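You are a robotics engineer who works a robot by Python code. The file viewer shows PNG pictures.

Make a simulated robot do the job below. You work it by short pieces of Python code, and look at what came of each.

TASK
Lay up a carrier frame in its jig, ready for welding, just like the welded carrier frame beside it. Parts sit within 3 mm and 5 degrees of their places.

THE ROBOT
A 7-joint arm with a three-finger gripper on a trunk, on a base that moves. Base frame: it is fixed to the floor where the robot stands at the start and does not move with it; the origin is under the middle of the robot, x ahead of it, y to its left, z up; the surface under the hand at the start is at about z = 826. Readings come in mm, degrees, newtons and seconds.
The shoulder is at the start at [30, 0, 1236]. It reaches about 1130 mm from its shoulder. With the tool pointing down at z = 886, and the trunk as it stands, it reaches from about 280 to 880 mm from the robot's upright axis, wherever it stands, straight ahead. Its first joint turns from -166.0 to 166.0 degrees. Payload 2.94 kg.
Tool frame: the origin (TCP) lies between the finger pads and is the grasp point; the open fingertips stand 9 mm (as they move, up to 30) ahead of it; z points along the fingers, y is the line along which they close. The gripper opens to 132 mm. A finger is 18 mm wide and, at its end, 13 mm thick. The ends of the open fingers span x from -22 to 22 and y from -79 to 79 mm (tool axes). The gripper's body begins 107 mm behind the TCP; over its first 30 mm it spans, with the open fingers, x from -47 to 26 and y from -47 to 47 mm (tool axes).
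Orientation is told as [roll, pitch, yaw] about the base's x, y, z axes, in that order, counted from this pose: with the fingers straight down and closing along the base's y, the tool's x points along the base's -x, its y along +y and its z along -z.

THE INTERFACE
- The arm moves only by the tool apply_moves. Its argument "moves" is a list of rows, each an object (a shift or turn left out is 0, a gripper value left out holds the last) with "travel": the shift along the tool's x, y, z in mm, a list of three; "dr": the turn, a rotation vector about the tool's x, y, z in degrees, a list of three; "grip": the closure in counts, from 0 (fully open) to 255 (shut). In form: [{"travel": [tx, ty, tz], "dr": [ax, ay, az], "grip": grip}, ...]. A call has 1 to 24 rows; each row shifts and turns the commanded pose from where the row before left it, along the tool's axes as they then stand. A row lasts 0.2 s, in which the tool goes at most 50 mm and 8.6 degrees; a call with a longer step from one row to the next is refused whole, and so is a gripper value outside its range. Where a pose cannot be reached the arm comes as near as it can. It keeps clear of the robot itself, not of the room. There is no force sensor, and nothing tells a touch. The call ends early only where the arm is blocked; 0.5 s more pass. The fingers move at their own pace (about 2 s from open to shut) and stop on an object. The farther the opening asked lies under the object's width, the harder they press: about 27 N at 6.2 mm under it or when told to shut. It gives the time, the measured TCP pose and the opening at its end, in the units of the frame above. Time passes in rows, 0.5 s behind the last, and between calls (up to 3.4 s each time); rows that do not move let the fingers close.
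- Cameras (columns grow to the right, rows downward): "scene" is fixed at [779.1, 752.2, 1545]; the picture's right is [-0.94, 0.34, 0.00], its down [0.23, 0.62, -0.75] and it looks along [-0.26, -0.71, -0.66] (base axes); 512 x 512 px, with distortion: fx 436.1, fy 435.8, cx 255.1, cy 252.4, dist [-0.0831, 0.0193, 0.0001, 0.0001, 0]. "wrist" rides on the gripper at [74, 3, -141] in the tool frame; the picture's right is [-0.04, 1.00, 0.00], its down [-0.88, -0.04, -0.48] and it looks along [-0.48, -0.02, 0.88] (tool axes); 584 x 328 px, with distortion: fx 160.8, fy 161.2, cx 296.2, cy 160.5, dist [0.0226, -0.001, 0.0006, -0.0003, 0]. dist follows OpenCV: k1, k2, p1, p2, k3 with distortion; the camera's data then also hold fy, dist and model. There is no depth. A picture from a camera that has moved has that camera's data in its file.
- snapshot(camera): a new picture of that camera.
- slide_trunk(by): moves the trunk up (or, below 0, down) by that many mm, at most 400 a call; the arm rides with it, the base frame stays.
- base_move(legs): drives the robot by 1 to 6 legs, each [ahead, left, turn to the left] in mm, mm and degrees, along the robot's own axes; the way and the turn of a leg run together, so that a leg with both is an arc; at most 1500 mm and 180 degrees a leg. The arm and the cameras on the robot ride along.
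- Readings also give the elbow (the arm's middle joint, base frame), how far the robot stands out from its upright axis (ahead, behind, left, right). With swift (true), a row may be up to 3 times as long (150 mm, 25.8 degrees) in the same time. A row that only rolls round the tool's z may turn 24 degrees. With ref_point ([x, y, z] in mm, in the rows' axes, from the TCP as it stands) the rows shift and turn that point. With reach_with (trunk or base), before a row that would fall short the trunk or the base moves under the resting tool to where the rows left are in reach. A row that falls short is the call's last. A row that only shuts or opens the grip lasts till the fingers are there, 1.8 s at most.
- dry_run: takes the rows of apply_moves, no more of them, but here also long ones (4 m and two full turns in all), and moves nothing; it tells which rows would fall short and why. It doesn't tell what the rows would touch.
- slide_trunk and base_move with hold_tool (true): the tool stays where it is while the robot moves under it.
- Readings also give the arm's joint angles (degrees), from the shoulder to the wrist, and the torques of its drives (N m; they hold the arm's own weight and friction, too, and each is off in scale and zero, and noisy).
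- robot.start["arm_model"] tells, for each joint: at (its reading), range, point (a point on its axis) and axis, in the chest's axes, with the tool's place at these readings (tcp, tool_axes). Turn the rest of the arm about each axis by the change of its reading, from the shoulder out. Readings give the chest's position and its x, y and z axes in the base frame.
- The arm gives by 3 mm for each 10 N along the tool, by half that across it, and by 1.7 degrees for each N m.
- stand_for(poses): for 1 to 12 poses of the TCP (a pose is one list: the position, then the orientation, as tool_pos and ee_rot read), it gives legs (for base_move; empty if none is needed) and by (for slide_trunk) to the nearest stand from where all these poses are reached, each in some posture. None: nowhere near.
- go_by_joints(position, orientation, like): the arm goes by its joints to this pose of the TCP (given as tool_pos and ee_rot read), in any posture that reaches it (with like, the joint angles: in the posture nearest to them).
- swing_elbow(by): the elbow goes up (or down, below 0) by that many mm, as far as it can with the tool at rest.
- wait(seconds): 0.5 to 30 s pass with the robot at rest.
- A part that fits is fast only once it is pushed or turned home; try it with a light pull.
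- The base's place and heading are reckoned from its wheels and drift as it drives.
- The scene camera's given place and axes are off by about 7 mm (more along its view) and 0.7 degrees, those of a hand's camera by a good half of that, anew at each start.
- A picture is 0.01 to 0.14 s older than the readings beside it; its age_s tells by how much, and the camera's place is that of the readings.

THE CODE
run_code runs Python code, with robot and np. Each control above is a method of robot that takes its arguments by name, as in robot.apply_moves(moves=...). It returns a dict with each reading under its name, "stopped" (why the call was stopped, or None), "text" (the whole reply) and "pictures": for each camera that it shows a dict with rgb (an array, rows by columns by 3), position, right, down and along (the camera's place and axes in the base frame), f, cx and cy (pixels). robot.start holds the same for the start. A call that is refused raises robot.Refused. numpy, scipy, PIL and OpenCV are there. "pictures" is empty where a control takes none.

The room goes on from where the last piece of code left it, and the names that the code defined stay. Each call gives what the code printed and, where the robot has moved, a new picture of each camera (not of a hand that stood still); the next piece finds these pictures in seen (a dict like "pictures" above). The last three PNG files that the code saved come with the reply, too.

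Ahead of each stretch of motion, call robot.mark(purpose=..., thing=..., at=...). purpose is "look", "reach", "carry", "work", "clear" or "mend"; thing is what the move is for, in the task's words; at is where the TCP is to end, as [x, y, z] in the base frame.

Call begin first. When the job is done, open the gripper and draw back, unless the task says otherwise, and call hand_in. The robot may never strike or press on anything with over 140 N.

Request:
begin()

```text
The code runs in /workdir/runs/start0.
time_s: 0.0
tool_pos: [537.1, -27.1, 1135.4]
ee_rot: [0.1, 0.0, 0.1]
opening: 131.9
joint angles: [3.2, 4.8, 22.2, 102.7, 0.0, 50.1, -3.2]
joint torques: [1.0, -21.21, -20.22, -11.22, 0.08, -0.07, -0.03]
elbow: [184.4, -7.2, 1640.2]
trunk travel left (down, up): [-300.0, 240.0]
robot x, y, heading: [-1.4, 3.3, 0.1]
stands out: [589.0, 270.0, 275.0, 270.0]
chest position: [4.7, 0.6, 1234.6]
chest axes: [[1.0, 0.0, -0.004], [0.0, 1.0, -0.0008], [0.004, 0.0008, 1.0]]
at 0 s; pictures: scene, wrist
```

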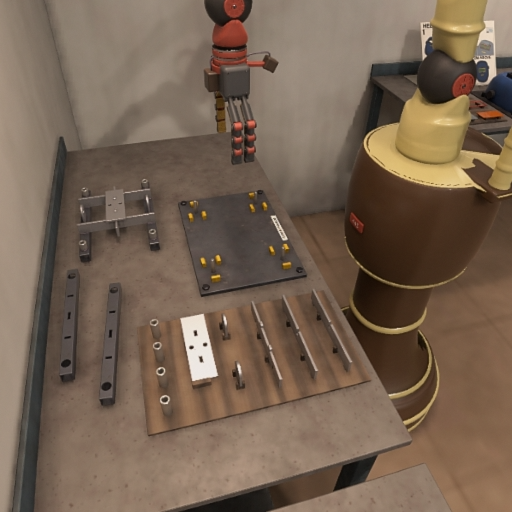

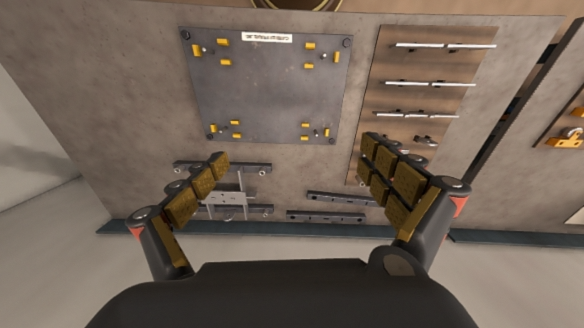

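```python
import numpy as np, cv2, json
from PIL import Image
print(robot.start.keys())
for k,v in robot.start.items():
    if k not in ('pictures',): print(k, v)
for c,p in robot.start['pictures'].items():
    print(c,{k:v for k,v in p.items() if k!='rgb'})
def crop(img,x0,y0,x1,y1,s,name):
    im=Image.fromarray(img[y0:y1,x0:x1]).resize(((x1-x0)*s,(y1-y0)*s),Image.BICUBIC); im.save(name)
S=robot.start['pictures']['scene']['rgb'];W=robot.start['pictures']['wrist']['rgb']
Image.fromarray(S).save('s0.png');Image.fromarray(W).save('w0.png')
crop(S,60,165,180,275,9,'a.png')
crop(S,130,280,380,440,5,'b.png')
crop(S,170,180,320,305,7,'c.png')
```

```text
dict_keys(['stopped', 'text', 'time_s', 'tool_pos', 'ee_rot', 'opening', 'joint angles', 'joint torques', 'elbow', 'trunk travel left (down, up)', 'robot x, y, heading', 'stands out', 'chest position', 'chest axes', 'pictures', 'arm_model'])
stopped None
text time_s: 0.0
tool_pos: [537.1, -27.1, 1135.4]
ee_rot: [0.1, 0.0, 0.1]
opening: 131.9
joint angles: [3.2, 4.8, 22.2, 102.7, 0.0, 50.1, -3.2]
joint torques: [1.0, -21.21, -20.22, -11.22, 0.08, -0.07, -0.03]
elbow: [184.4, -7.2, 1640.2]
trunk travel left (down, up): [-300.0, 240.0]
robot x, y, heading: [-1.4, 3.3, 0.1]
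stands out: [589.0, 270.0, 275.0, 270.0]
chest position: [4.7, 0.6, 1234.6]
chest axes: [[1.0, 0.0, -0.004], [0.0, 1.0, -0.0008], [0.004, 0.0008, 1.0]]
time_s 0.0
tool_pos [537.1, -27.1, 1135.4]
ee_rot [0.1, 0.0, 0.1]
opening 131.9
joint angles [3.2, 4.8, 22.2, 102.7, 0.0, 50.1, -3.2]
joint torques [1.0, -21.21, -20.22, -11.22, 0.08, -0.07, -0.03]
elbow [184.4, -7.2, 1640.2]
trunk travel left (down, up) [-300.0, 240.0]
robot x, y, heading [-1.4, 3.3, 0.1]
stands out [589.0, 270.0, 275.0, 270.0]
chest position [4.7, 0.6, 1234.6]
chest axes [[1.0, 0.0, -0.004], [0.0, 1.0, -0.0008], [0.004, 0.0008, 1.0]]
arm_model {'at': [3.17, 4.85, 22.23, 102.69, 0.01, 50.05, -3.17], 'range': [[-164.0, 164.0], [-84.0, 118.0], [-26.0, 95.0], [2.0, 147.0], [-164.0, 164.0], [-115.0, 115.0], [-172.0, 172.0]], 'point': [[25.8, -0.8, -176.8], [25.1, -0.9, 1.2], [43.1, -2.2, 224.1], [180.9, -10.0, 404.8], [309.1, -17.0, 352.7], [525.2, -28.8, 174.0], [525.7, -28.7, 104.0]], 'axis': [[0.004, 0.0008, -1.0], [0.0552, 0.9985, 0.001], [0.0552, 0.9985, 0.001], [0.0552, 0.9985, 0.001], [0.7699, -0.042, -0.6367], [0.0554, 0.9985, 0.0011], [0.007, 0.0007, -1.0]], 'slides': [False, False, False, False, False, False, False], 'tcp': [527.1, -28.6, -94.0], 'tool_axes': [[-1.0, 0.0, -0.007], [0.0, 1.0, 0.0007], [0.007, 0.0007, -1.0]]}
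scene {'position': array([ 779.1,  752.2, 1545. ]), 'right': array([-0.9388,  0.3443,  0.    ]), 'down': array([ 0.226 ,  0.6161, -0.7546]), 'along': array([-0.2598, -0.7084, -0.6562]), 'f': 436.1, 'cx': 255.1, 'cy': 252.4, 'fy': 435.8, 'dist': array([-0.0831,  0.0193,  0.0001,  0.0001,  0.    ]), 'model': 'radial', 'age_s': 0.124}
wrist {'position': array([ 461.6,  -22.2, 1275. ]), 'right': array([ 4.270e-02,  9.991e-01, -7.000e-04]), 'down': array([ 0.8794, -0.0372,  0.4745]), 'along': array([ 0.4741, -0.0209, -0.8802]), 'f': 160.8, 'cx': 296.2, 'cy': 160.5, 'fy': 161.2, 'dist': array([ 0.0226, -0.001 ,  0.0006, -0.0003,  0.    ]), 'model': 'radial', 'age_s': 0.123}
at 0 s; pictures: a.png, b.png, c.png
```

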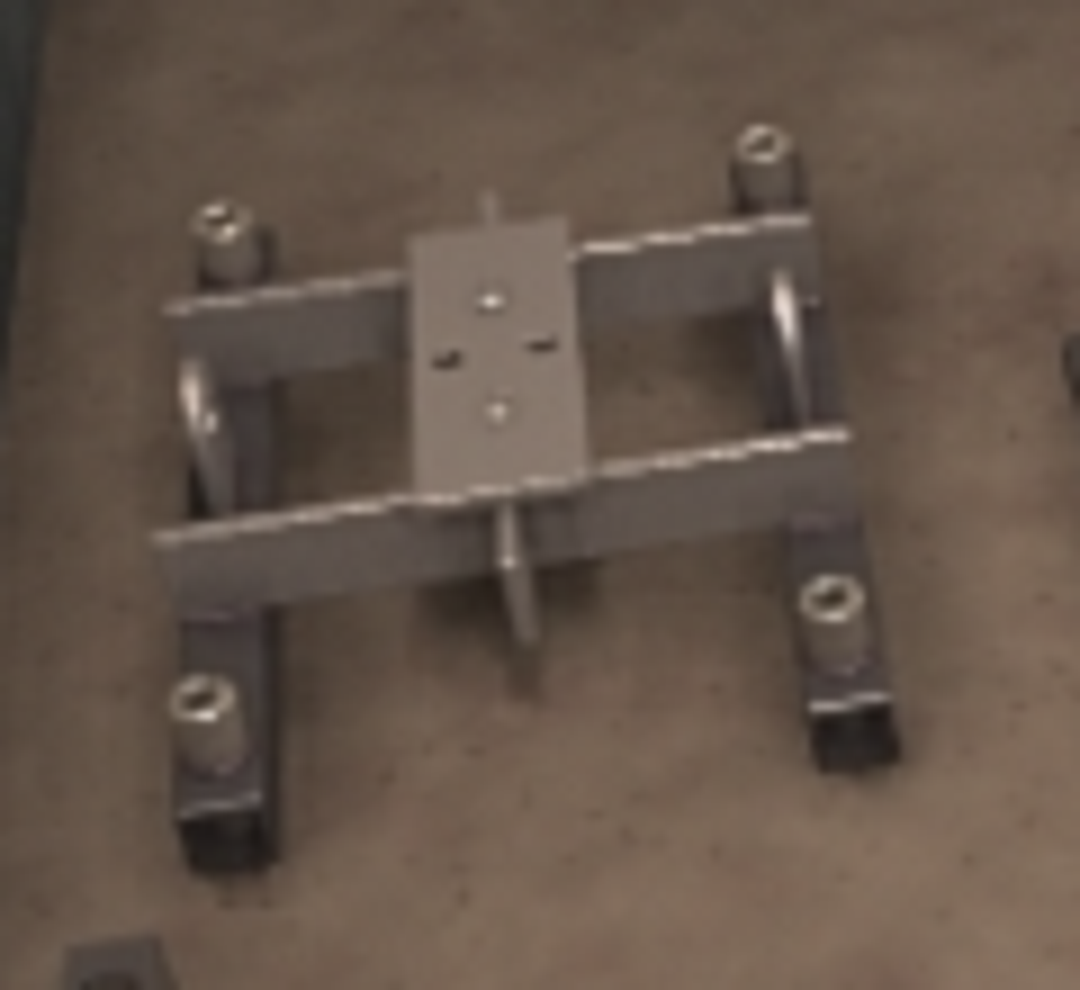

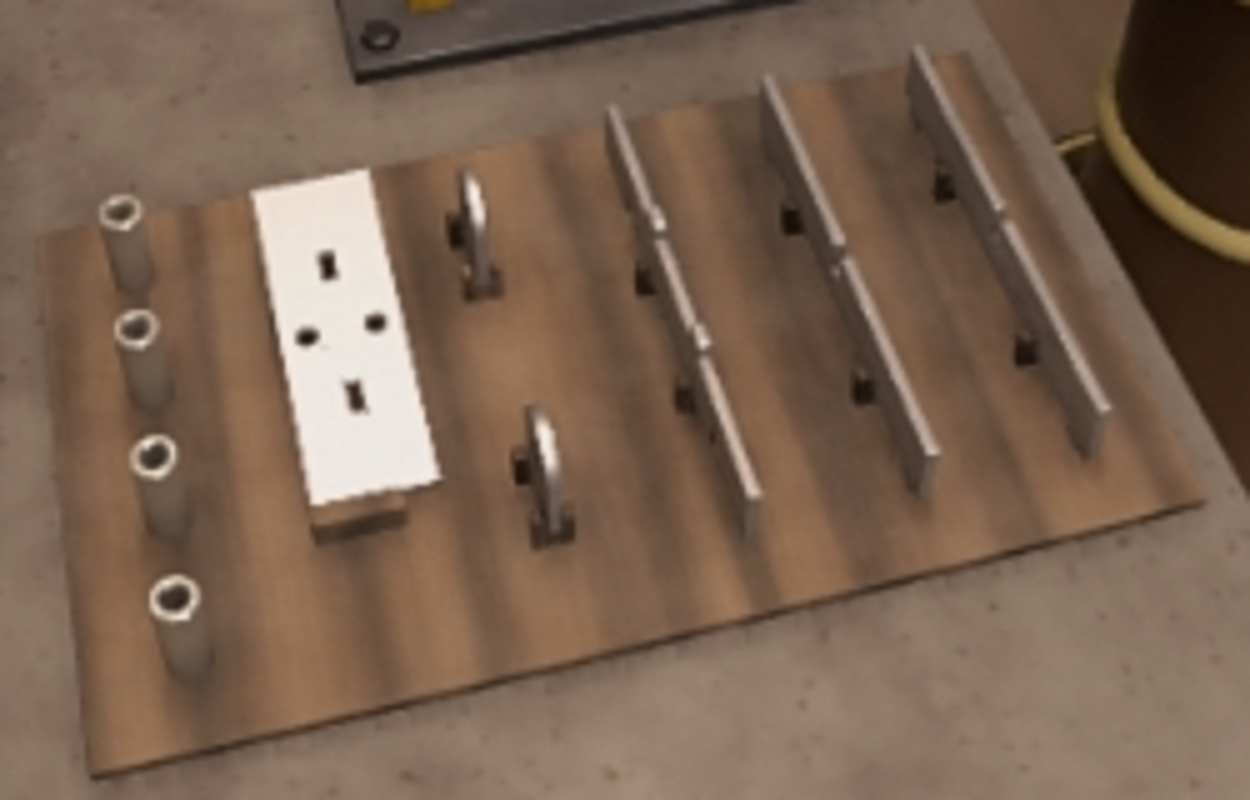

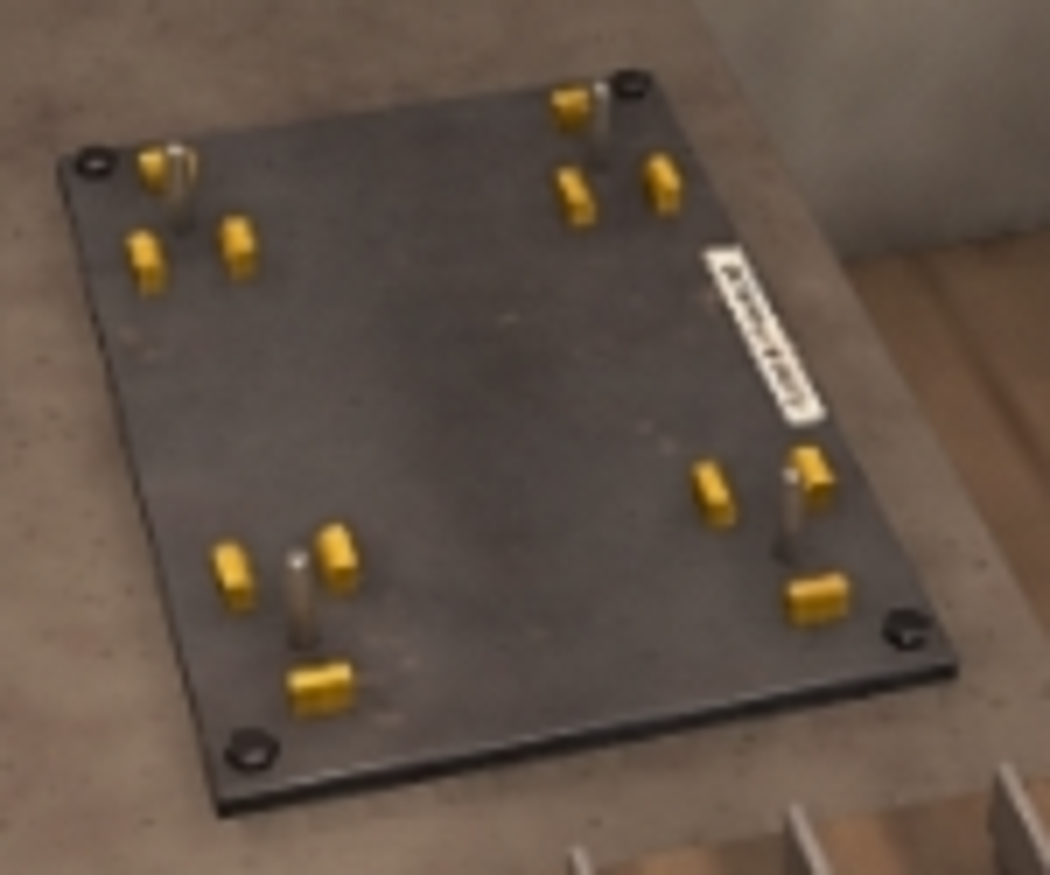

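```python
def snap(cam,n=1):
    ims=[]
    for i in range(n):
        r=robot.snapshot(camera=cam)
        p=r['pictures'][cam]; ims.append(p['rgb'].astype(np.float32))
    q=dict(p); q['rgb']=np.clip(np.mean(ims,0)+0.5,0,255).astype(np.uint8); q['f32']=np.mean(ims,0)
    q['std']=float(np.std(ims,0).mean())
    return q
S0=snap('scene',8); W0=snap('wrist',8)
print(S0['std'],W0['std'])
def crop(img,x0,y0,x1,y1,s,name,gain=1.0):
    a=img[y0:y1,x0:x1].astype(np.float32)*gain
    a=cv2.resize(a,None,fx=s,fy=s,interpolation=cv2.INTER_CUBIC)
    Image.fromarray(np.clip(a,0,255).astype(np.uint8)).save(name)
crop(S0['f32'],45,260,145,415,7,'a.png',1.6)
crop(W0['f32'],160,140,400,240,6,'b.png',1.4)
crop(W0['f32'],340,15,520,195,6,'c.png',1.3)
```

```text
0.690675675868988 4.255874156951904
at 0 s; pictures: a.png, b.png, c.png
```

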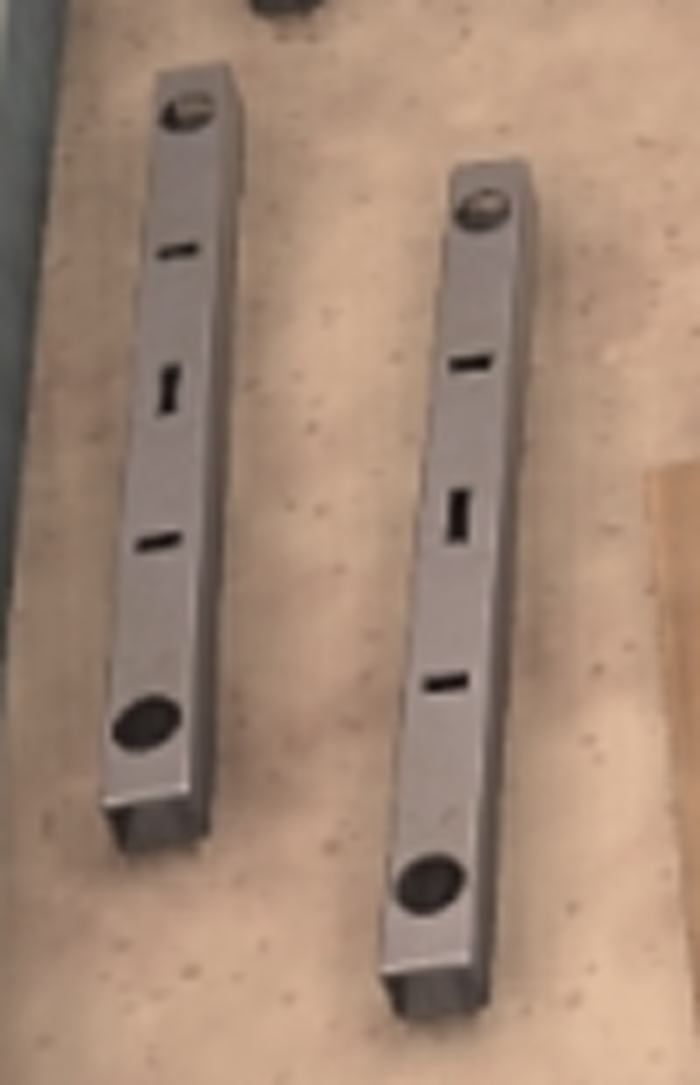

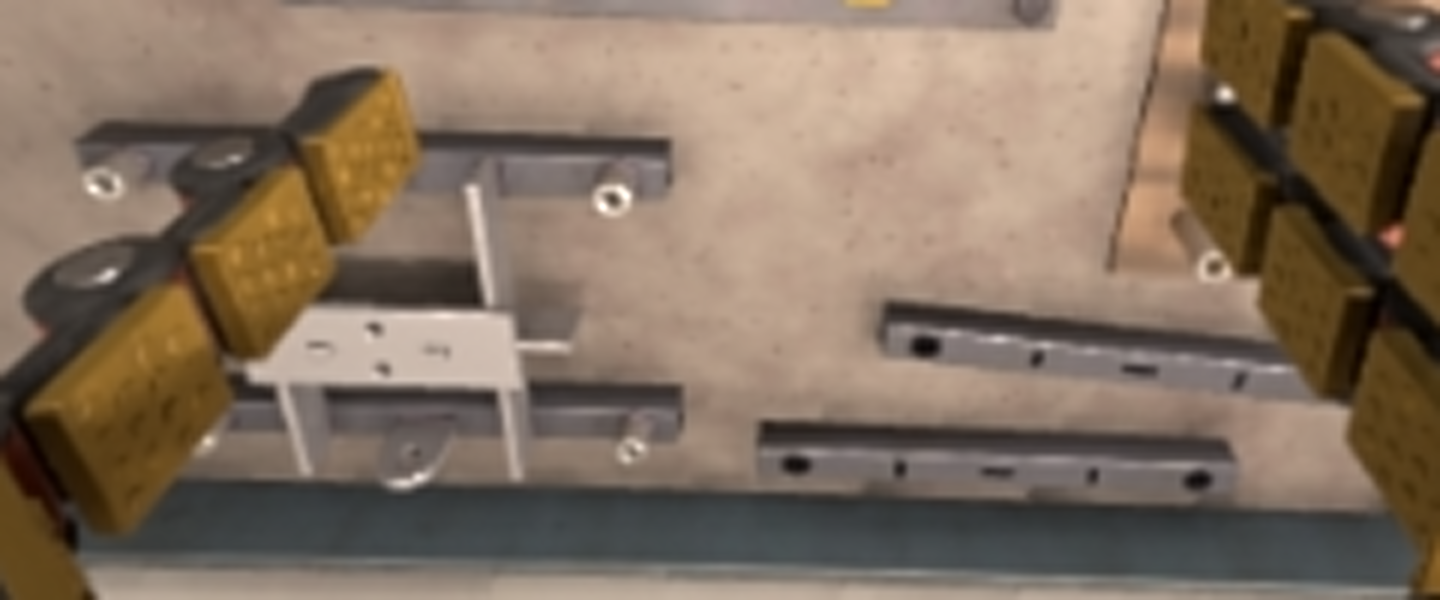

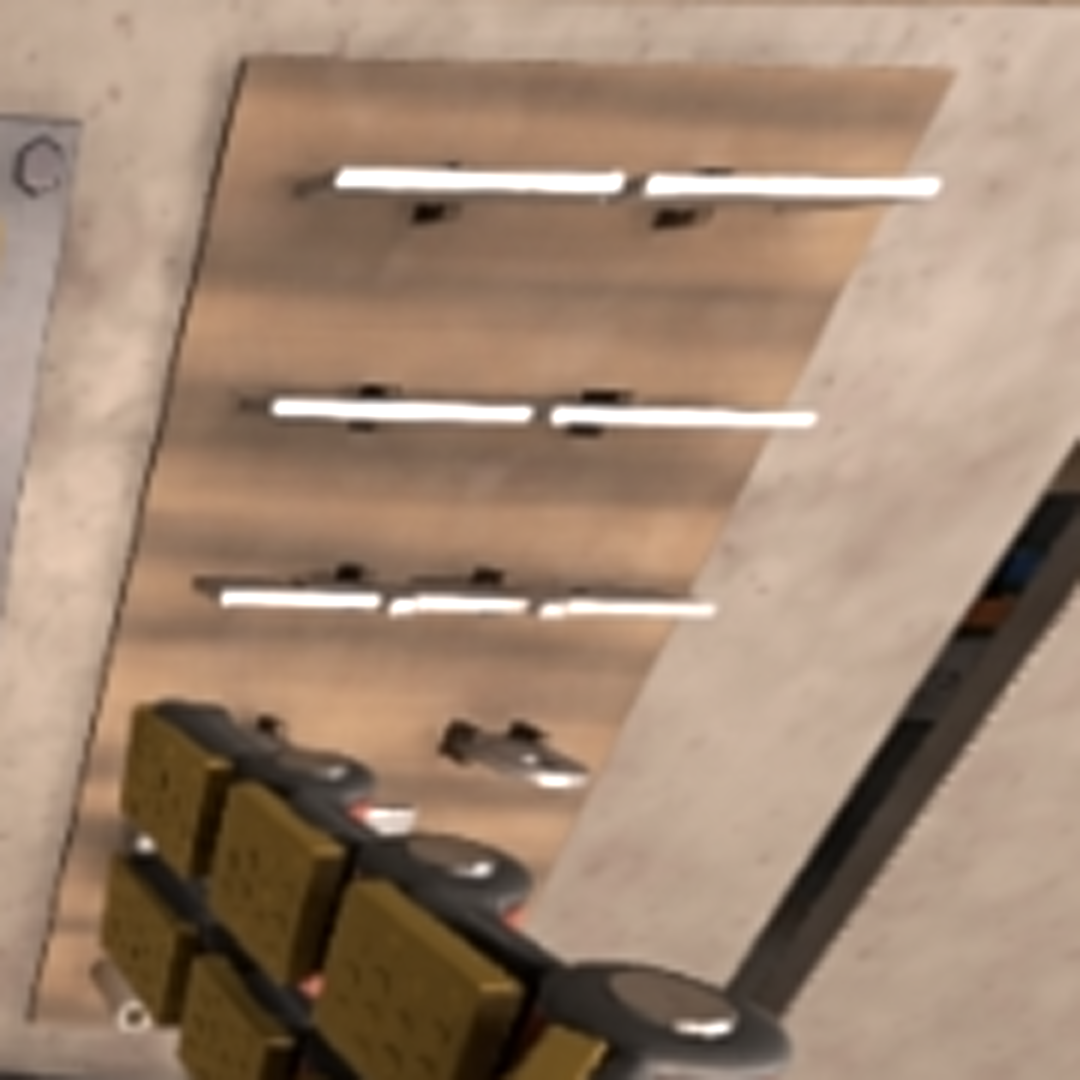

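```python
from scipy.spatial.transform import Rotation as Rot
from scipy.optimize import least_squares
def camR(p): 
    M=np.array([p['right'],p['down'],p['along']],float)
    U,_,Vt=np.linalg.svd(M); return U@Vt
def Kof(p): return np.array([[p['f'],0,p['cx']],[0,p['fy'],p['cy']],[0,0,1.]])
def proj(p,X):
    X=np.asarray(X,float); sh=X.shape[:-1]
    Y=(X.reshape(-1,3)-p['position'])@camR(p).T
    x=Y[:,0]/Y[:,2]; y=Y[:,1]/Y[:,2]; k1,k2,p1,p2,k3=p['dist']; r2=x*x+y*y
    d=1+k1*r2+k2*r2*r2+k3*r2**3
    xd=x*d+2*p1*x*y+p2*(r2+2*x*x); yd=y*d+p1*(r2+2*y*y)+2*p2*x*y
    return np.stack([p['f']*xd+p['cx'],p['fy']*yd+p['cy']],-1).reshape(sh+(2,))
def ray(p,uv):
    uv=np.asarray(uv,float).reshape(-1,1,2)
    n=cv2.undistortPointsIter(uv,Kof(p),np.array(p['dist'],float),None,None,(3,100,1e-10)).reshape(-1,2)
    d=np.c_[n,np.ones(len(n))]@camR(p); return d/np.linalg.norm(d,axis=1)[:,None]
def onz(p,uv,z):
    d=ray(p,uv); t=(z-p['position'][2])/d[:,2]; r=p['position']+d*t[:,None]
    return r[0] if np.ndim(uv)==1 else r
def tri(obs):
    A=np.zeros((3,3));b=np.zeros(3)
    for p,uv in obs:
        d=ray(p,uv)[0];M=np.eye(3)-np.outer(d,d);A+=M;b+=M@p['position']
    X=np.linalg.solve(A,b); return X,[np.round(proj(p,X)-uv,1) for p,uv in obs]
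def ortho(p,x0,x1,y0,y1,z,s,name=None,gain=1.0,grid=20):
    # picture: columns = +y, rows = +x (as the wrist camera sees)
    ys=y0+(np.arange(int((y1-y0)*s))+.5)/s; xs=x0+(np.arange(int((x1-x0)*s))+.5)/s
    YY,XX=np.meshgrid(ys,xs); uv=proj(p,np.stack([XX,YY,np.full_like(XX,z)],-1)).astype(np.float32)
    im=cv2.remap(p.get('f32',p['rgb'].astype(np.float32)).astype(np.float32),uv[...,0],uv[...,1],cv2.INTER_CUBIC)
    im=np.clip(im*gain,0,255).astype(np.uint8)
    if grid:
        for x in range(int(np.ceil(x0/grid)*grid),int(x1),grid):
            r=int((x-x0)*s); cv2.line(im,(0,r),(8,r),(0,255,255),1); cv2.putText(im,str(x),(10,r+4),0,0.4,(0,255,255),1)
        for y in range(int(np.ceil(y0/grid)*grid),int(y1),grid):
            c=int((y-y0)*s); cv2.line(im,(c,0),(c,8),(0,255,255),1); cv2.putText(im,str(y),(c-12,20),0,0.35,(0,255,255),1)
            for x in range(int(np.ceil(x0/grid)*grid),int(x1),grid):
                cv2.circle(im,(c,int((x-x0)*s)),1,(0,255,255),-1)
    if name: Image.fromarray(im).save(name)
    return im
ortho(S0,340,1000,-400,520,826,1.5,'a.png',1.4,50)
ortho(W0,340,1000,-400,520,826,1.5,'b.png',1.2,50)
crop(W0['f32'],170,15,365,155,7,'c.png',1.3)
```

```text
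at 0 s; pictures: a.png, b.png, c.png
```

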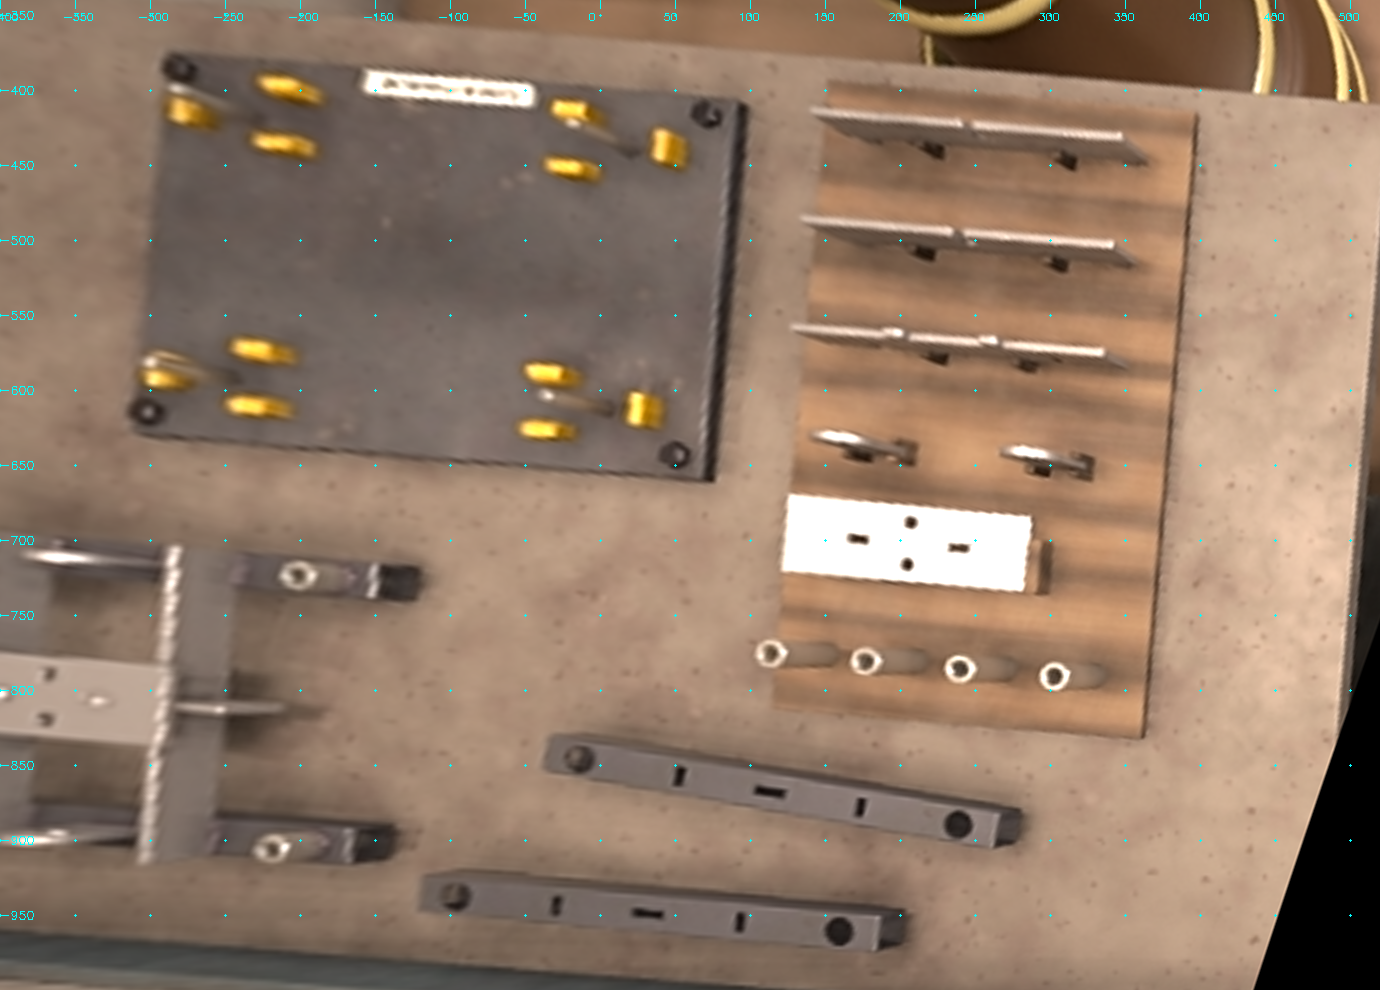

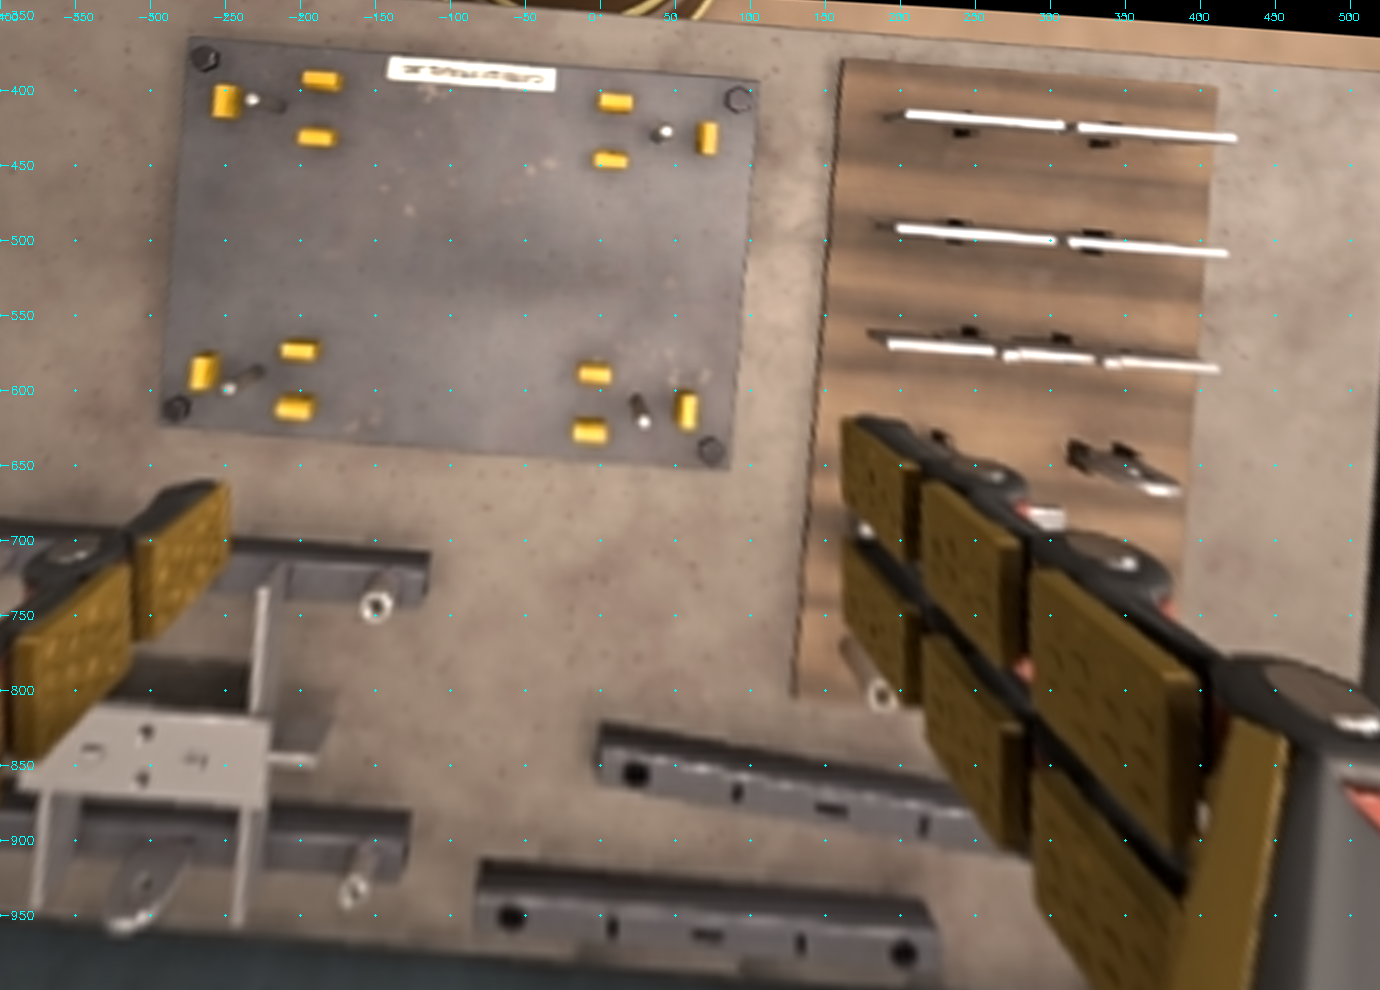

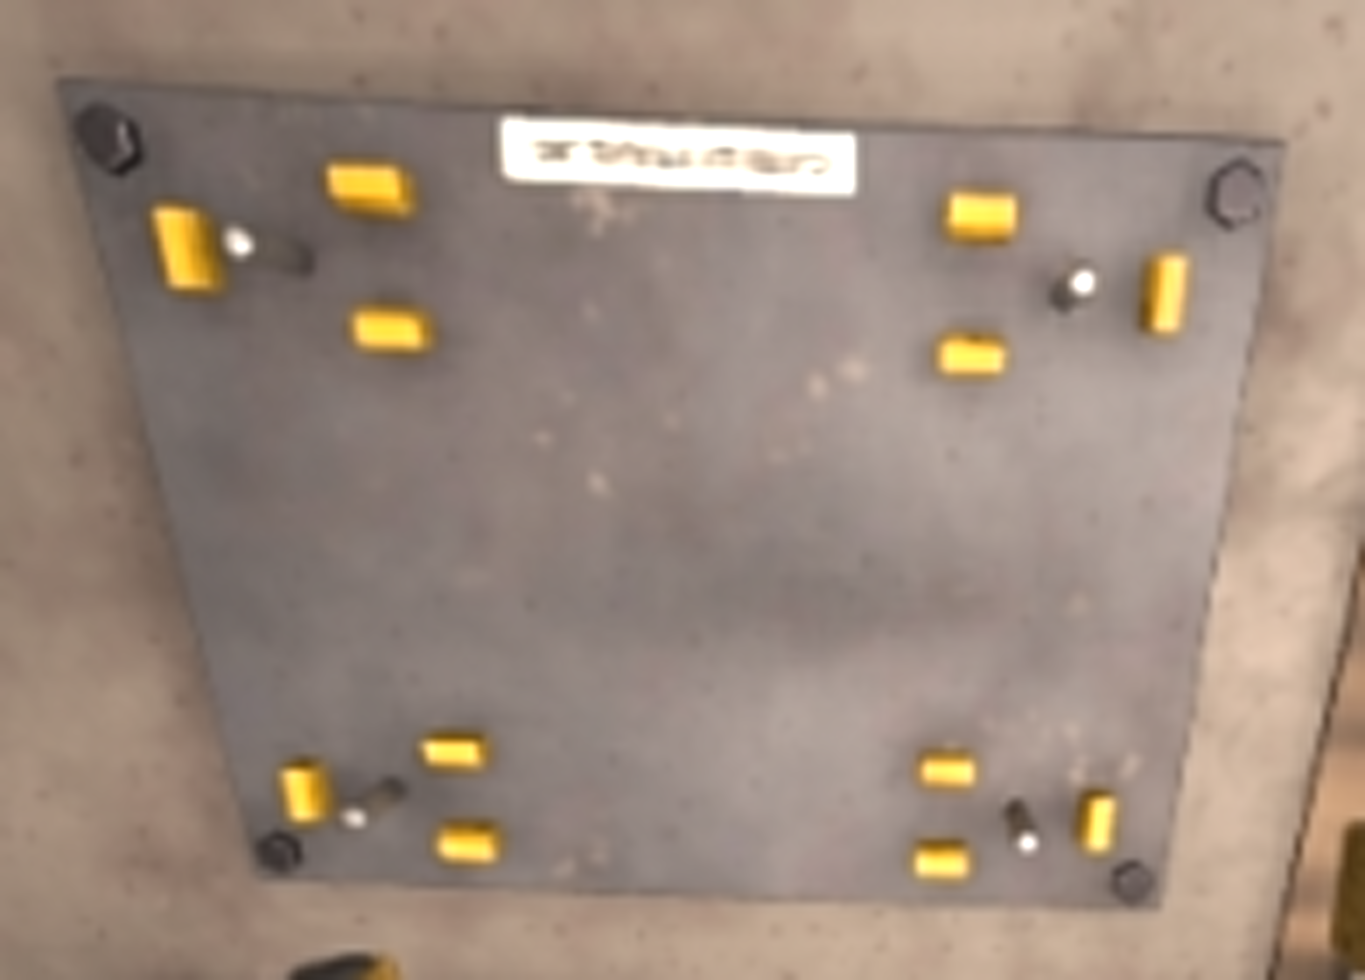

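```python
def c2(x0,y0,s,u,v): return np.array([x0+(u+.5)/s-.5,y0+(v+.5)/s-.5])
sj=lambda u,v:c2(170,180,7,u,v); wj=lambda u,v:c2(170,15,7,u,v)
pairs={'pinNR':(sj(601,91),wj(238,242)),'pinNL':(sj(791,475),wj(1082,282)),'pinFR':(sj(176,152),wj(355,817)),'pinFL':(sj(297,560),wj(1027,842)),
'boltNR':(sj(631,84),wj(108,137)),'boltNL':(sj(907,627),wj(1238,194)),'boltFR':(sj(95,161),wj(279,853)),'boltFL':(sj(252,748),wj(1132,881))}
sr=lambda u,v:c2(45,260,7,u,v); wr=lambda u,v:c2(160,140,6,u,v)
pairs.update({'r2h1':(sr(187,111),wr(796,464)),'r2h2':(sr(147,722),wr(1198,480)),'r2s1':(sr(178,250),wr(900,469)),'r2c':(sr(169,390),wr(997,472)),'r2s2':(sr(158,542),wr(1092,476)),
'r1h1':(sr(482,209),wr(926,346)),'r1s1':(sr(471,363),wr(1037,358)),'r1c':(sr(458,516),wr(1139,370)),'r1s2':(sr(445,684),wr(1239,381))})
ss=lambda u,v:c2(60,165,9,u,v)
pairs.update({'smNL':(ss(832,598),wr(612,199)),'smFL':(ss(203,698),wr(631,449)),'smNR':(ss(763,144),wr(102,183)),'tpN':(ss(542,345),wr(375,328)),'tpF':(ss(446,359),wr(382,369))})
for k,(a,b) in pairs.items():
    X,e=tri([(S0,a),(W0,b)]); print(k,X.round(1),e)
im=np.clip(S0['f32']*1.5,0,255).astype(np.uint8); im=cv2.resize(im,None,fx=2,fy=2,interpolation=cv2.INTER_CUBIC)
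th=np.linspace(0,2*np.pi,80)
for r,z,c in [(270,60,(0,255,0)),(200,1190,(0,255,255)),(170,900,(255,0,255)),(100,700,(255,0,0))]:
    uv=proj(S0,np.c_[r*np.cos(th),r*np.sin(th),np.full(80,z)])*2+.5
    cv2.polylines(im,[uv.astype(np.int32)],False,c,1)
Image.fromarray(im).save('a.png')
for P in ([930,60,850,0,0,90],[930,60,850,0,0,-90]):
    print(robot.stand_for(poses=[P,[420,-90,860,0,0,P[5]],[420,-220,900,0,0,P[5]]])['text'])
```

```text
pinNR [ 417.3 -214.   869.8] [array([2.2, 0.2]), array([-0.3,  3.4])]
pinNL [438.3  34.5 873.7] [array([ 3.1, -0.3]), array([-1.4,  4.1])]
pinFR [ 590.2 -228.6  869.5] [array([1.6, 0.9]), array([-0.9,  1.7])]
pinFL [610.2  21.4 873.7] [array([2.6, 0.7]), array([-1. ,  2.2])]
boltNR [ 387.  -258.7  839.2] [array([2.2, 0.1]), array([-0.1,  3.6])]
boltNL [416.   86.3 842. ] [array([ 3.3, -0.6]), array([-1.6,  4.3])]
boltFR [ 614.  -279.8  837.5] [array([1.6, 1. ]), array([-0.9,  1.7])]
boltFL [640.6  68.4 841.2] [array([2.8, 0.7]), array([-1. ,  2.1])]
r2h1 [928.6 -59.1 852.8] [array([1.7, 1.4]), array([-0.6,  1.3])]
r2h2 [949.5 187.5 854.8] [array([2.3, 1.3]), array([-0.5,  1.3])]
r2s1 [934.4   5.  853.1] [array([1.6, 1.2]), array([-0.5,  1.1])]
r2c [939.3  64.5 853.3] [array([1.8, 1.2]), array([-0.5,  1.1])]
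r2s2 [944.8 123.1 853.4] [array([1.9, 1.2]), array([-0.5,  1.1])]
r1h1 [839.8  19.6 852.3] [array([2.2, 1.3]), array([-0.7,  1.5])]
r1s1 [850.7  83.5 852.1] [array([2.1, 1.2]), array([-0.6,  1.4])]
r1c [860.8 142.3 853.2] [array([2.2, 1.2]), array([-0.6,  1.3])]
r1s2 [870.7 200.4 853.6] [array([2.3, 1.1]), array([-0.6,  1.3])]
smNL [ 723.5 -140.5  867.2] [array([1.6, 1.1]), array([-0.8,  1.5])]
smFL [ 894.7 -153.7  868.9] [array([1.5, 1.4]), array([-0.7,  1.3])]
smNR [ 703.9 -391.7  864.9] [array([1.1, 1.2]), array([-1.1,  1.3])]
tpN [ 786.2 -270.   883.6] [array([1.3, 1.3]), array([-0.9,  1.4])]
tpF [ 814.3 -273.8  883. ] [array([1.2, 1.3]), array([-0.9,  1.3])]
legs: [[225.0, 75.0, 0.0]]
by: 100.0
legs: [[225.0, 75.0, 0.0]]
by: 100.0
at 0 s; pictures: scene, wrist, a.png
```

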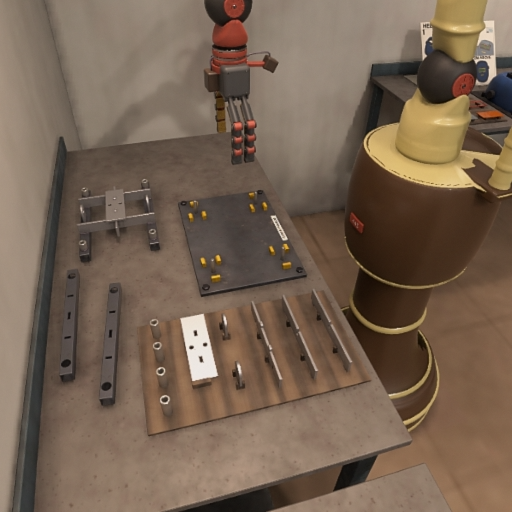

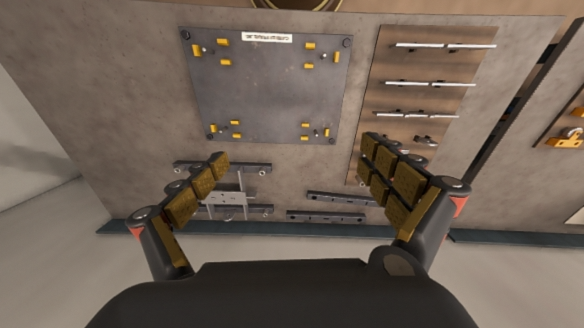

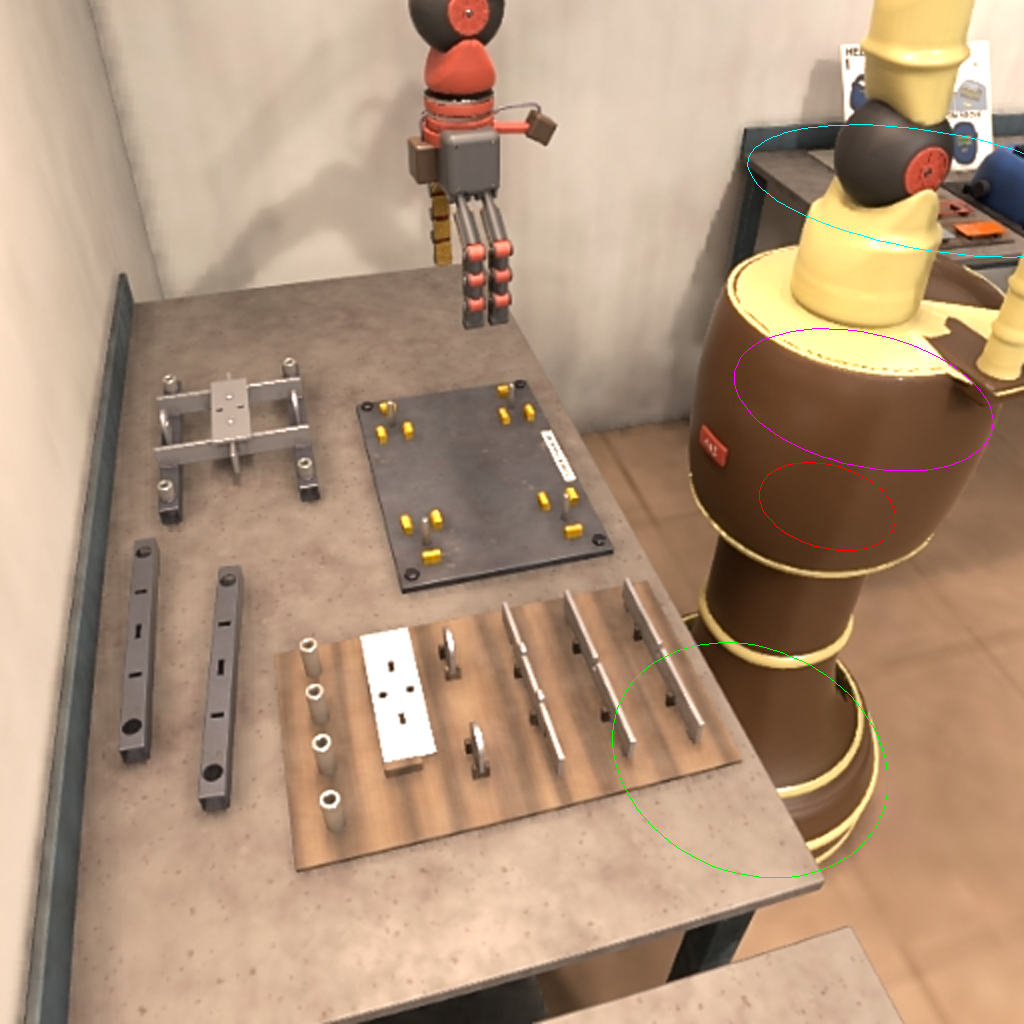

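```python
R0=np.diag([-1.,1,-1])
def Rof(rpy): return Rot.from_euler('xyz',rpy,degrees=True).as_matrix()@R0
def rpyof(R): return Rot.from_matrix(R@R0.T).as_euler('xyz',degrees=True)
class St: pass
st=St(); st.p=np.array(robot.start['tool_pos'],float); st.R=Rof(robot.start['ee_rot']); st.last=robot.start; st.grip=0
def row_to(p0,Ra,p1,Rb,grip=None):
    r={'travel':[float(v) for v in Ra.T@(p1-p0)],'dr':[float(v) for v in Rot.from_matrix(Ra.T@Rb).as_rotvec(degrees=True)]}
    if grip is not None: r['grip']=int(round(grip))
    return r
def dry(wps):
    p,R=st.p,st.R; rows=[]
    for q,rpy in wps:
        q=np.array(q,float);Rb=Rof(rpy);rows.append(row_to(p,R,q,Rb));p,R=q,Rb
    return robot.dry_run(moves=rows)['text']
for yaw in (85,-95):
    print(yaw,dry([([855,64,1000],[0,0,yaw]),([855,64,860],[0,0,yaw]),([855,64,1000],[0,0,yaw]),([342,-90,1000],[0,0,yaw]),([342,-90,870],[0,0,yaw]),([352,34,900],[0,0,yaw])]))
print(dry([([870,64,1000],[0,0,85]),([870,64,860],[0,0,85]),([880,64,860],[0,0,85]),([890,64,860],[0,0,85])]))
# table edge and back strip
for uv in [(410,439),(330,291),(262,187),(243,153)]: print('edge',onz(S0,uv,826).round(0))
for uv in [(34,500),(50,300),(66,152)]: print('back',onz(S0,uv,826).round(0))
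crop(S0['f32'],195,0,295,175,6,'a.png',1.4)
crop(W0['f32'],200,0,400,40,6,'b.png',1.4)
```

```text
85 every row is in reach
-95 every row is in reach
every row is in reach
edge [413. 525. 826.]
edge [380. 161. 826.]
edge [ 370. -302.  826.]
edge [ 355. -526.  826.]
back [1022.  411.  826.]
back [988. -30. 826.]
back [ 933. -758.  826.]
at 0 s; pictures: scene, wrist, a.png, b.png
```

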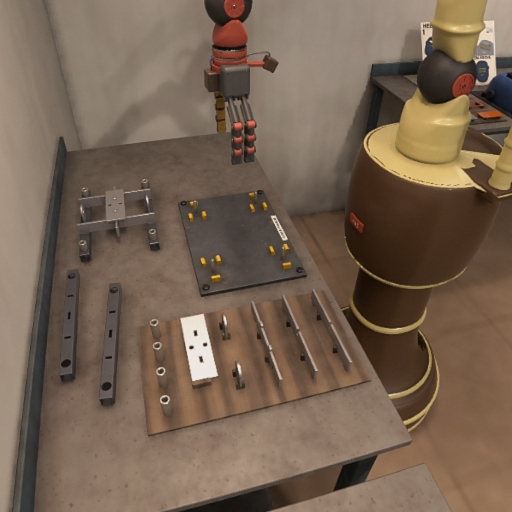

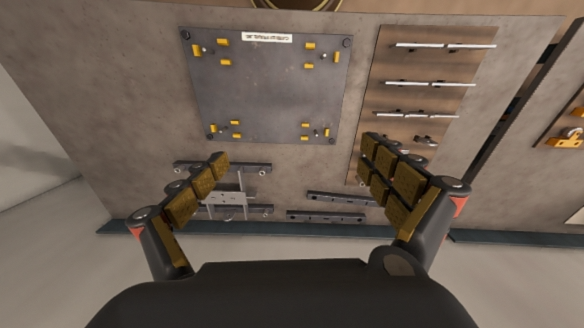

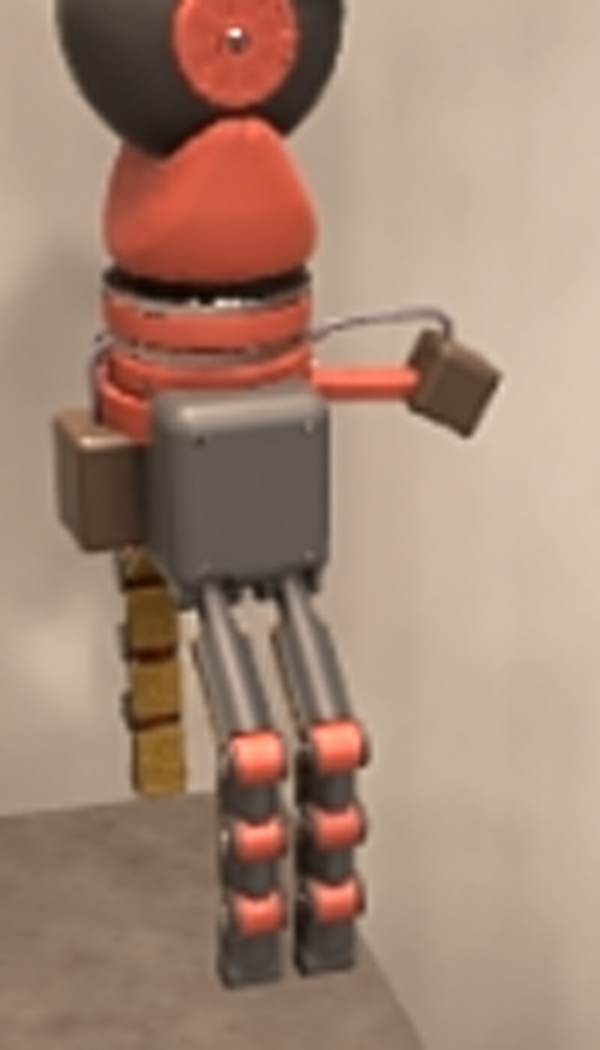

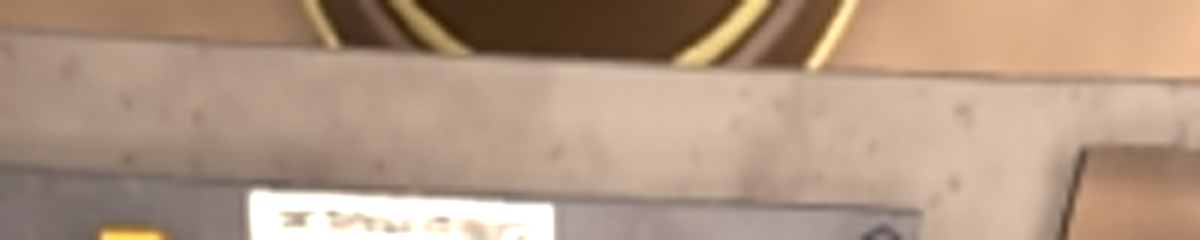

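```python
robot.mark(purpose='reach',thing='rails of the carrier frame',at=[622,-27,1135])
r=robot.base_move(legs=[[85,0,0]])
print(r['text'])
st.last=r; st.p=np.array(r['tool_pos'],float); st.R=Rof(r['ee_rot'])
views=[]
def look(name,n=8,scene=False):
    ims=[]
    for i in range(n):
        r=robot.snapshot(camera='wrist'); p=r['pictures']['wrist']; ims.append(p['rgb'].astype(np.float32))
    q=dict(p); q['f32']=np.mean(ims,0); q['rgb']=np.clip(q['f32']+.5,0,255).astype(np.uint8); q['name']=name
    src=r if 'tool_pos' in r else st.last
    q['tp']=np.array(src['tool_pos'],float); q['rpy']=np.array(src['ee_rot'],float); q['open']=src['opening']; q['q']=src.get('joint angles')
    if scene: q['scene']=snap('scene',3)
    views.append(q); V[name]=q; return q
V={}
w=look('v1',scene=True); print(w['tp'],w['rpy'],w['position'],w['right'],w['down'],w['along'])
print(robot.snapshot(camera='wrist')['text'])
```

```text
time_s: 1.2
tool_pos: [624.3, -27.2, 1136.6]
ee_rot: [0.0, 0.1, 0.1]
opening: 131.9
joint angles: [3.2, 4.4, 22.2, 103.1, 0.0, 50.0, -3.2]
joint torques: [1.04, -23.22, -20.49, -10.42, 0.06, 0.03, 0.02]
elbow: [269.5, -8.5, 1641.8]
trunk travel left (down, up): [-300.0, 240.0]
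robot x, y, heading: [82.2, -0.6, 0.0]
stands out: [592.0, 273.0, 275.0, 270.0]
chest position: [94.0, -0.2, 1236.4]
chest axes: [[1.0, 0.0001, -0.0077], [-0.0001, 1.0, -0.0008], [0.0077, 0.0008, 1.0]]
[ 624.3  -27.2 1136.6] [0.  0.1 0.1] [ 549.9  -23.3 1276. ] [ 0.0441  0.9991 -0.0022] [ 0.8811 -0.0378  0.4715] [ 0.4709 -0.0227 -0.8819]
taken
at 1 s; pictures: scene, wrist
```

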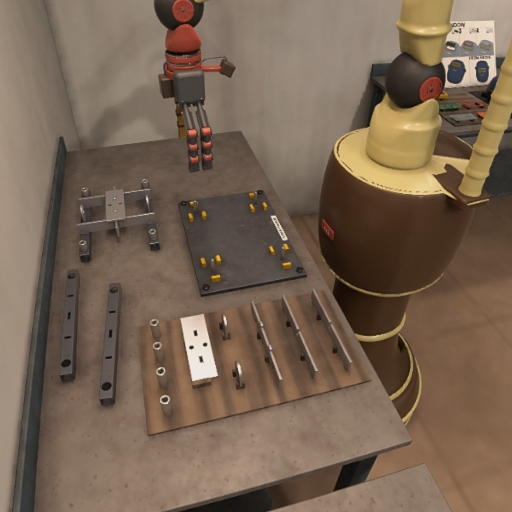

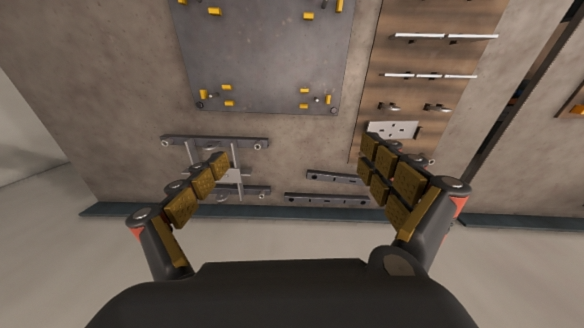

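```python
W0['tp']=np.array(robot.start['tool_pos']);W0['rpy']=np.array(robot.start['ee_rot'])
for w in (W0,V['v1']):
    R=Rof(w['rpy']); print((R.T@(w['position']-w['tp'])).round(2), (camR(w)@R).round(4))
from scipy.spatial.transform import Slerp
def plan(wps,grip=None,vmax=42.,wmax=7.8,blend=25.,gfrom=0.0,vend=None,acc=14.):
    """smooth rows from the commanded pose through wps [(pos,rpy or R)]"""
    P=[st.p.copy()]+[np.array(w[0],float) for w in wps]
    Rs=[st.R]+[(Rof(w[1]) if np.ndim(w[1])==1 else w[1]) for w in wps]
    rv=[Rot.from_matrix(R@st.R.T).as_rotvec(degrees=True) for R in Rs]
    k=vmax/wmax
    Q=np.array([np.r_[p,v*k] for p,v in zip(P,rv)])
    def L(d): return np.maximum(np.linalg.norm(d[...,:3],axis=-1),np.linalg.norm(d[...,3:],axis=-1))
    pts=[Q[0]]
    for i in range(1,len(Q)-1):
        a,b=Q[i-1]-Q[i],Q[i+1]-Q[i]; la,lb=L(a),L(b); r=min(blend,la*.48,lb*.48)
        A,B=Q[i]+a*r/max(la,1e-9),Q[i]+b*r/max(lb,1e-9)
        for t in np.linspace(0,1,12): pts.append((1-t)**2*A+2*t*(1-t)*Q[i]+t*t*B)
    pts.append(Q[-1]); pts=np.array(pts)
    s=np.r_[0,np.cumsum(L(np.diff(pts,axis=0)))]; T=s[-1]
    if T<1e-6: return [{'grip':int(grip)}] if grip is not None else [{}], st.p, st.R
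    n=1
    while True:
        i=np.arange(n); v=np.minimum(vmax,np.minimum(acc*(i+1),(vend or acc)*(n-i)))
        if v.sum()>=T: break
        n+=1
    ss=np.cumsum(v)/v.sum()*T
    X=np.array([np.interp(ss,s,pts[:,j]) for j in range(6)]).T
    rows=[];p,R=st.p,st.R
    for j,x in enumerate(X):
        Rb=Rot.from_rotvec(x[3:]/k,degrees=True).as_matrix()@st.R
        rows.append(row_to(p,R,x[:3],Rb,grip if (grip is not None and j>=gfrom*n-1e-9) else None));p,R=x[:3],Rb
    return rows,p,R
def run_rows(rows,p,R,quiet=False):
    for i in range(0,len(rows),24):
        r=robot.apply_moves(moves=rows[i:i+24]); st.last=r
        if r['stopped']:
            print('STOPPED',r['text']); st.p=np.array(r['tool_pos'],float); st.R=Rof(r['ee_rot']); return r
    st.p,st.R=np.array(p,float),R
    for x in rows:
        if 'grip' in x: st.grip=x['grip']
    if not quiet: rep(len(rows))
    return r
def rep(n=0):
    r=st.last
    print('n',n,'t',r['time_s'],'pos',r['tool_pos'],'rot',r['ee_rot'],'open',r['opening'],'| err',(np.array(r['tool_pos'])-st.p).round(1),(Rot.from_matrix(Rof(r['ee_rot'])@st.R.T).as_rotvec(degrees=True)).round(2),'| q',r['joint angles'],'tq',r['joint torques'],'chest',r['chest position'])
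def go(wps,**kw):
    rows,p,R=plan(wps,**kw); return run_rows(rows,p,R)
def grip(g):
    return run_rows([{'grip':int(g)}],st.p,st.R)
robot.mark(purpose='reach',thing='first rail',at=[861,142,862])
go([([740,55,1050],[0,0,-48])],grip=140)
w=look('v2',scene=True)
R=Rof(w['rpy']); print((R.T@(w['position']-w['tp'])).round(2), (camR(w)@R).round(4))
crop(w['f32'],0,0,584,328,3,'a.png',1.2)
```

```text
[  75.49    5.28 -139.59] [[-0.0444  0.999   0.0025]
 [-0.8794 -0.0379 -0.4746]
 [-0.4741 -0.0233  0.8802]]
[  74.64    4.03 -139.27] [[-0.0458  0.9989  0.0021]
 [-0.8802 -0.0394 -0.473 ]
 [-0.4724 -0.0235  0.8811]]
n 9 t 4.0 pos [736.8, 54.6, 1052.8] rot [-0.1, -0.1, -47.9] open 59.1 | err [-3.2 -0.4  2.8] [-0.14  0.01  0.1 ] | q [-5.0, 23.9, 21.9, 85.6, -0.1, 48.2, 52.9] tq [1.02, -30.34, -23.23, -11.11, 0.13, -0.04, -0.07] chest [91.6, 1.8, 1235.6]
[  74.18    4.2  -139.34] [[-0.0427  0.9991 -0.0015]
 [-0.879  -0.0383 -0.4753]
 [-0.475  -0.0189  0.8798]]
at 4 s; pictures: scene, wrist, a.png
```

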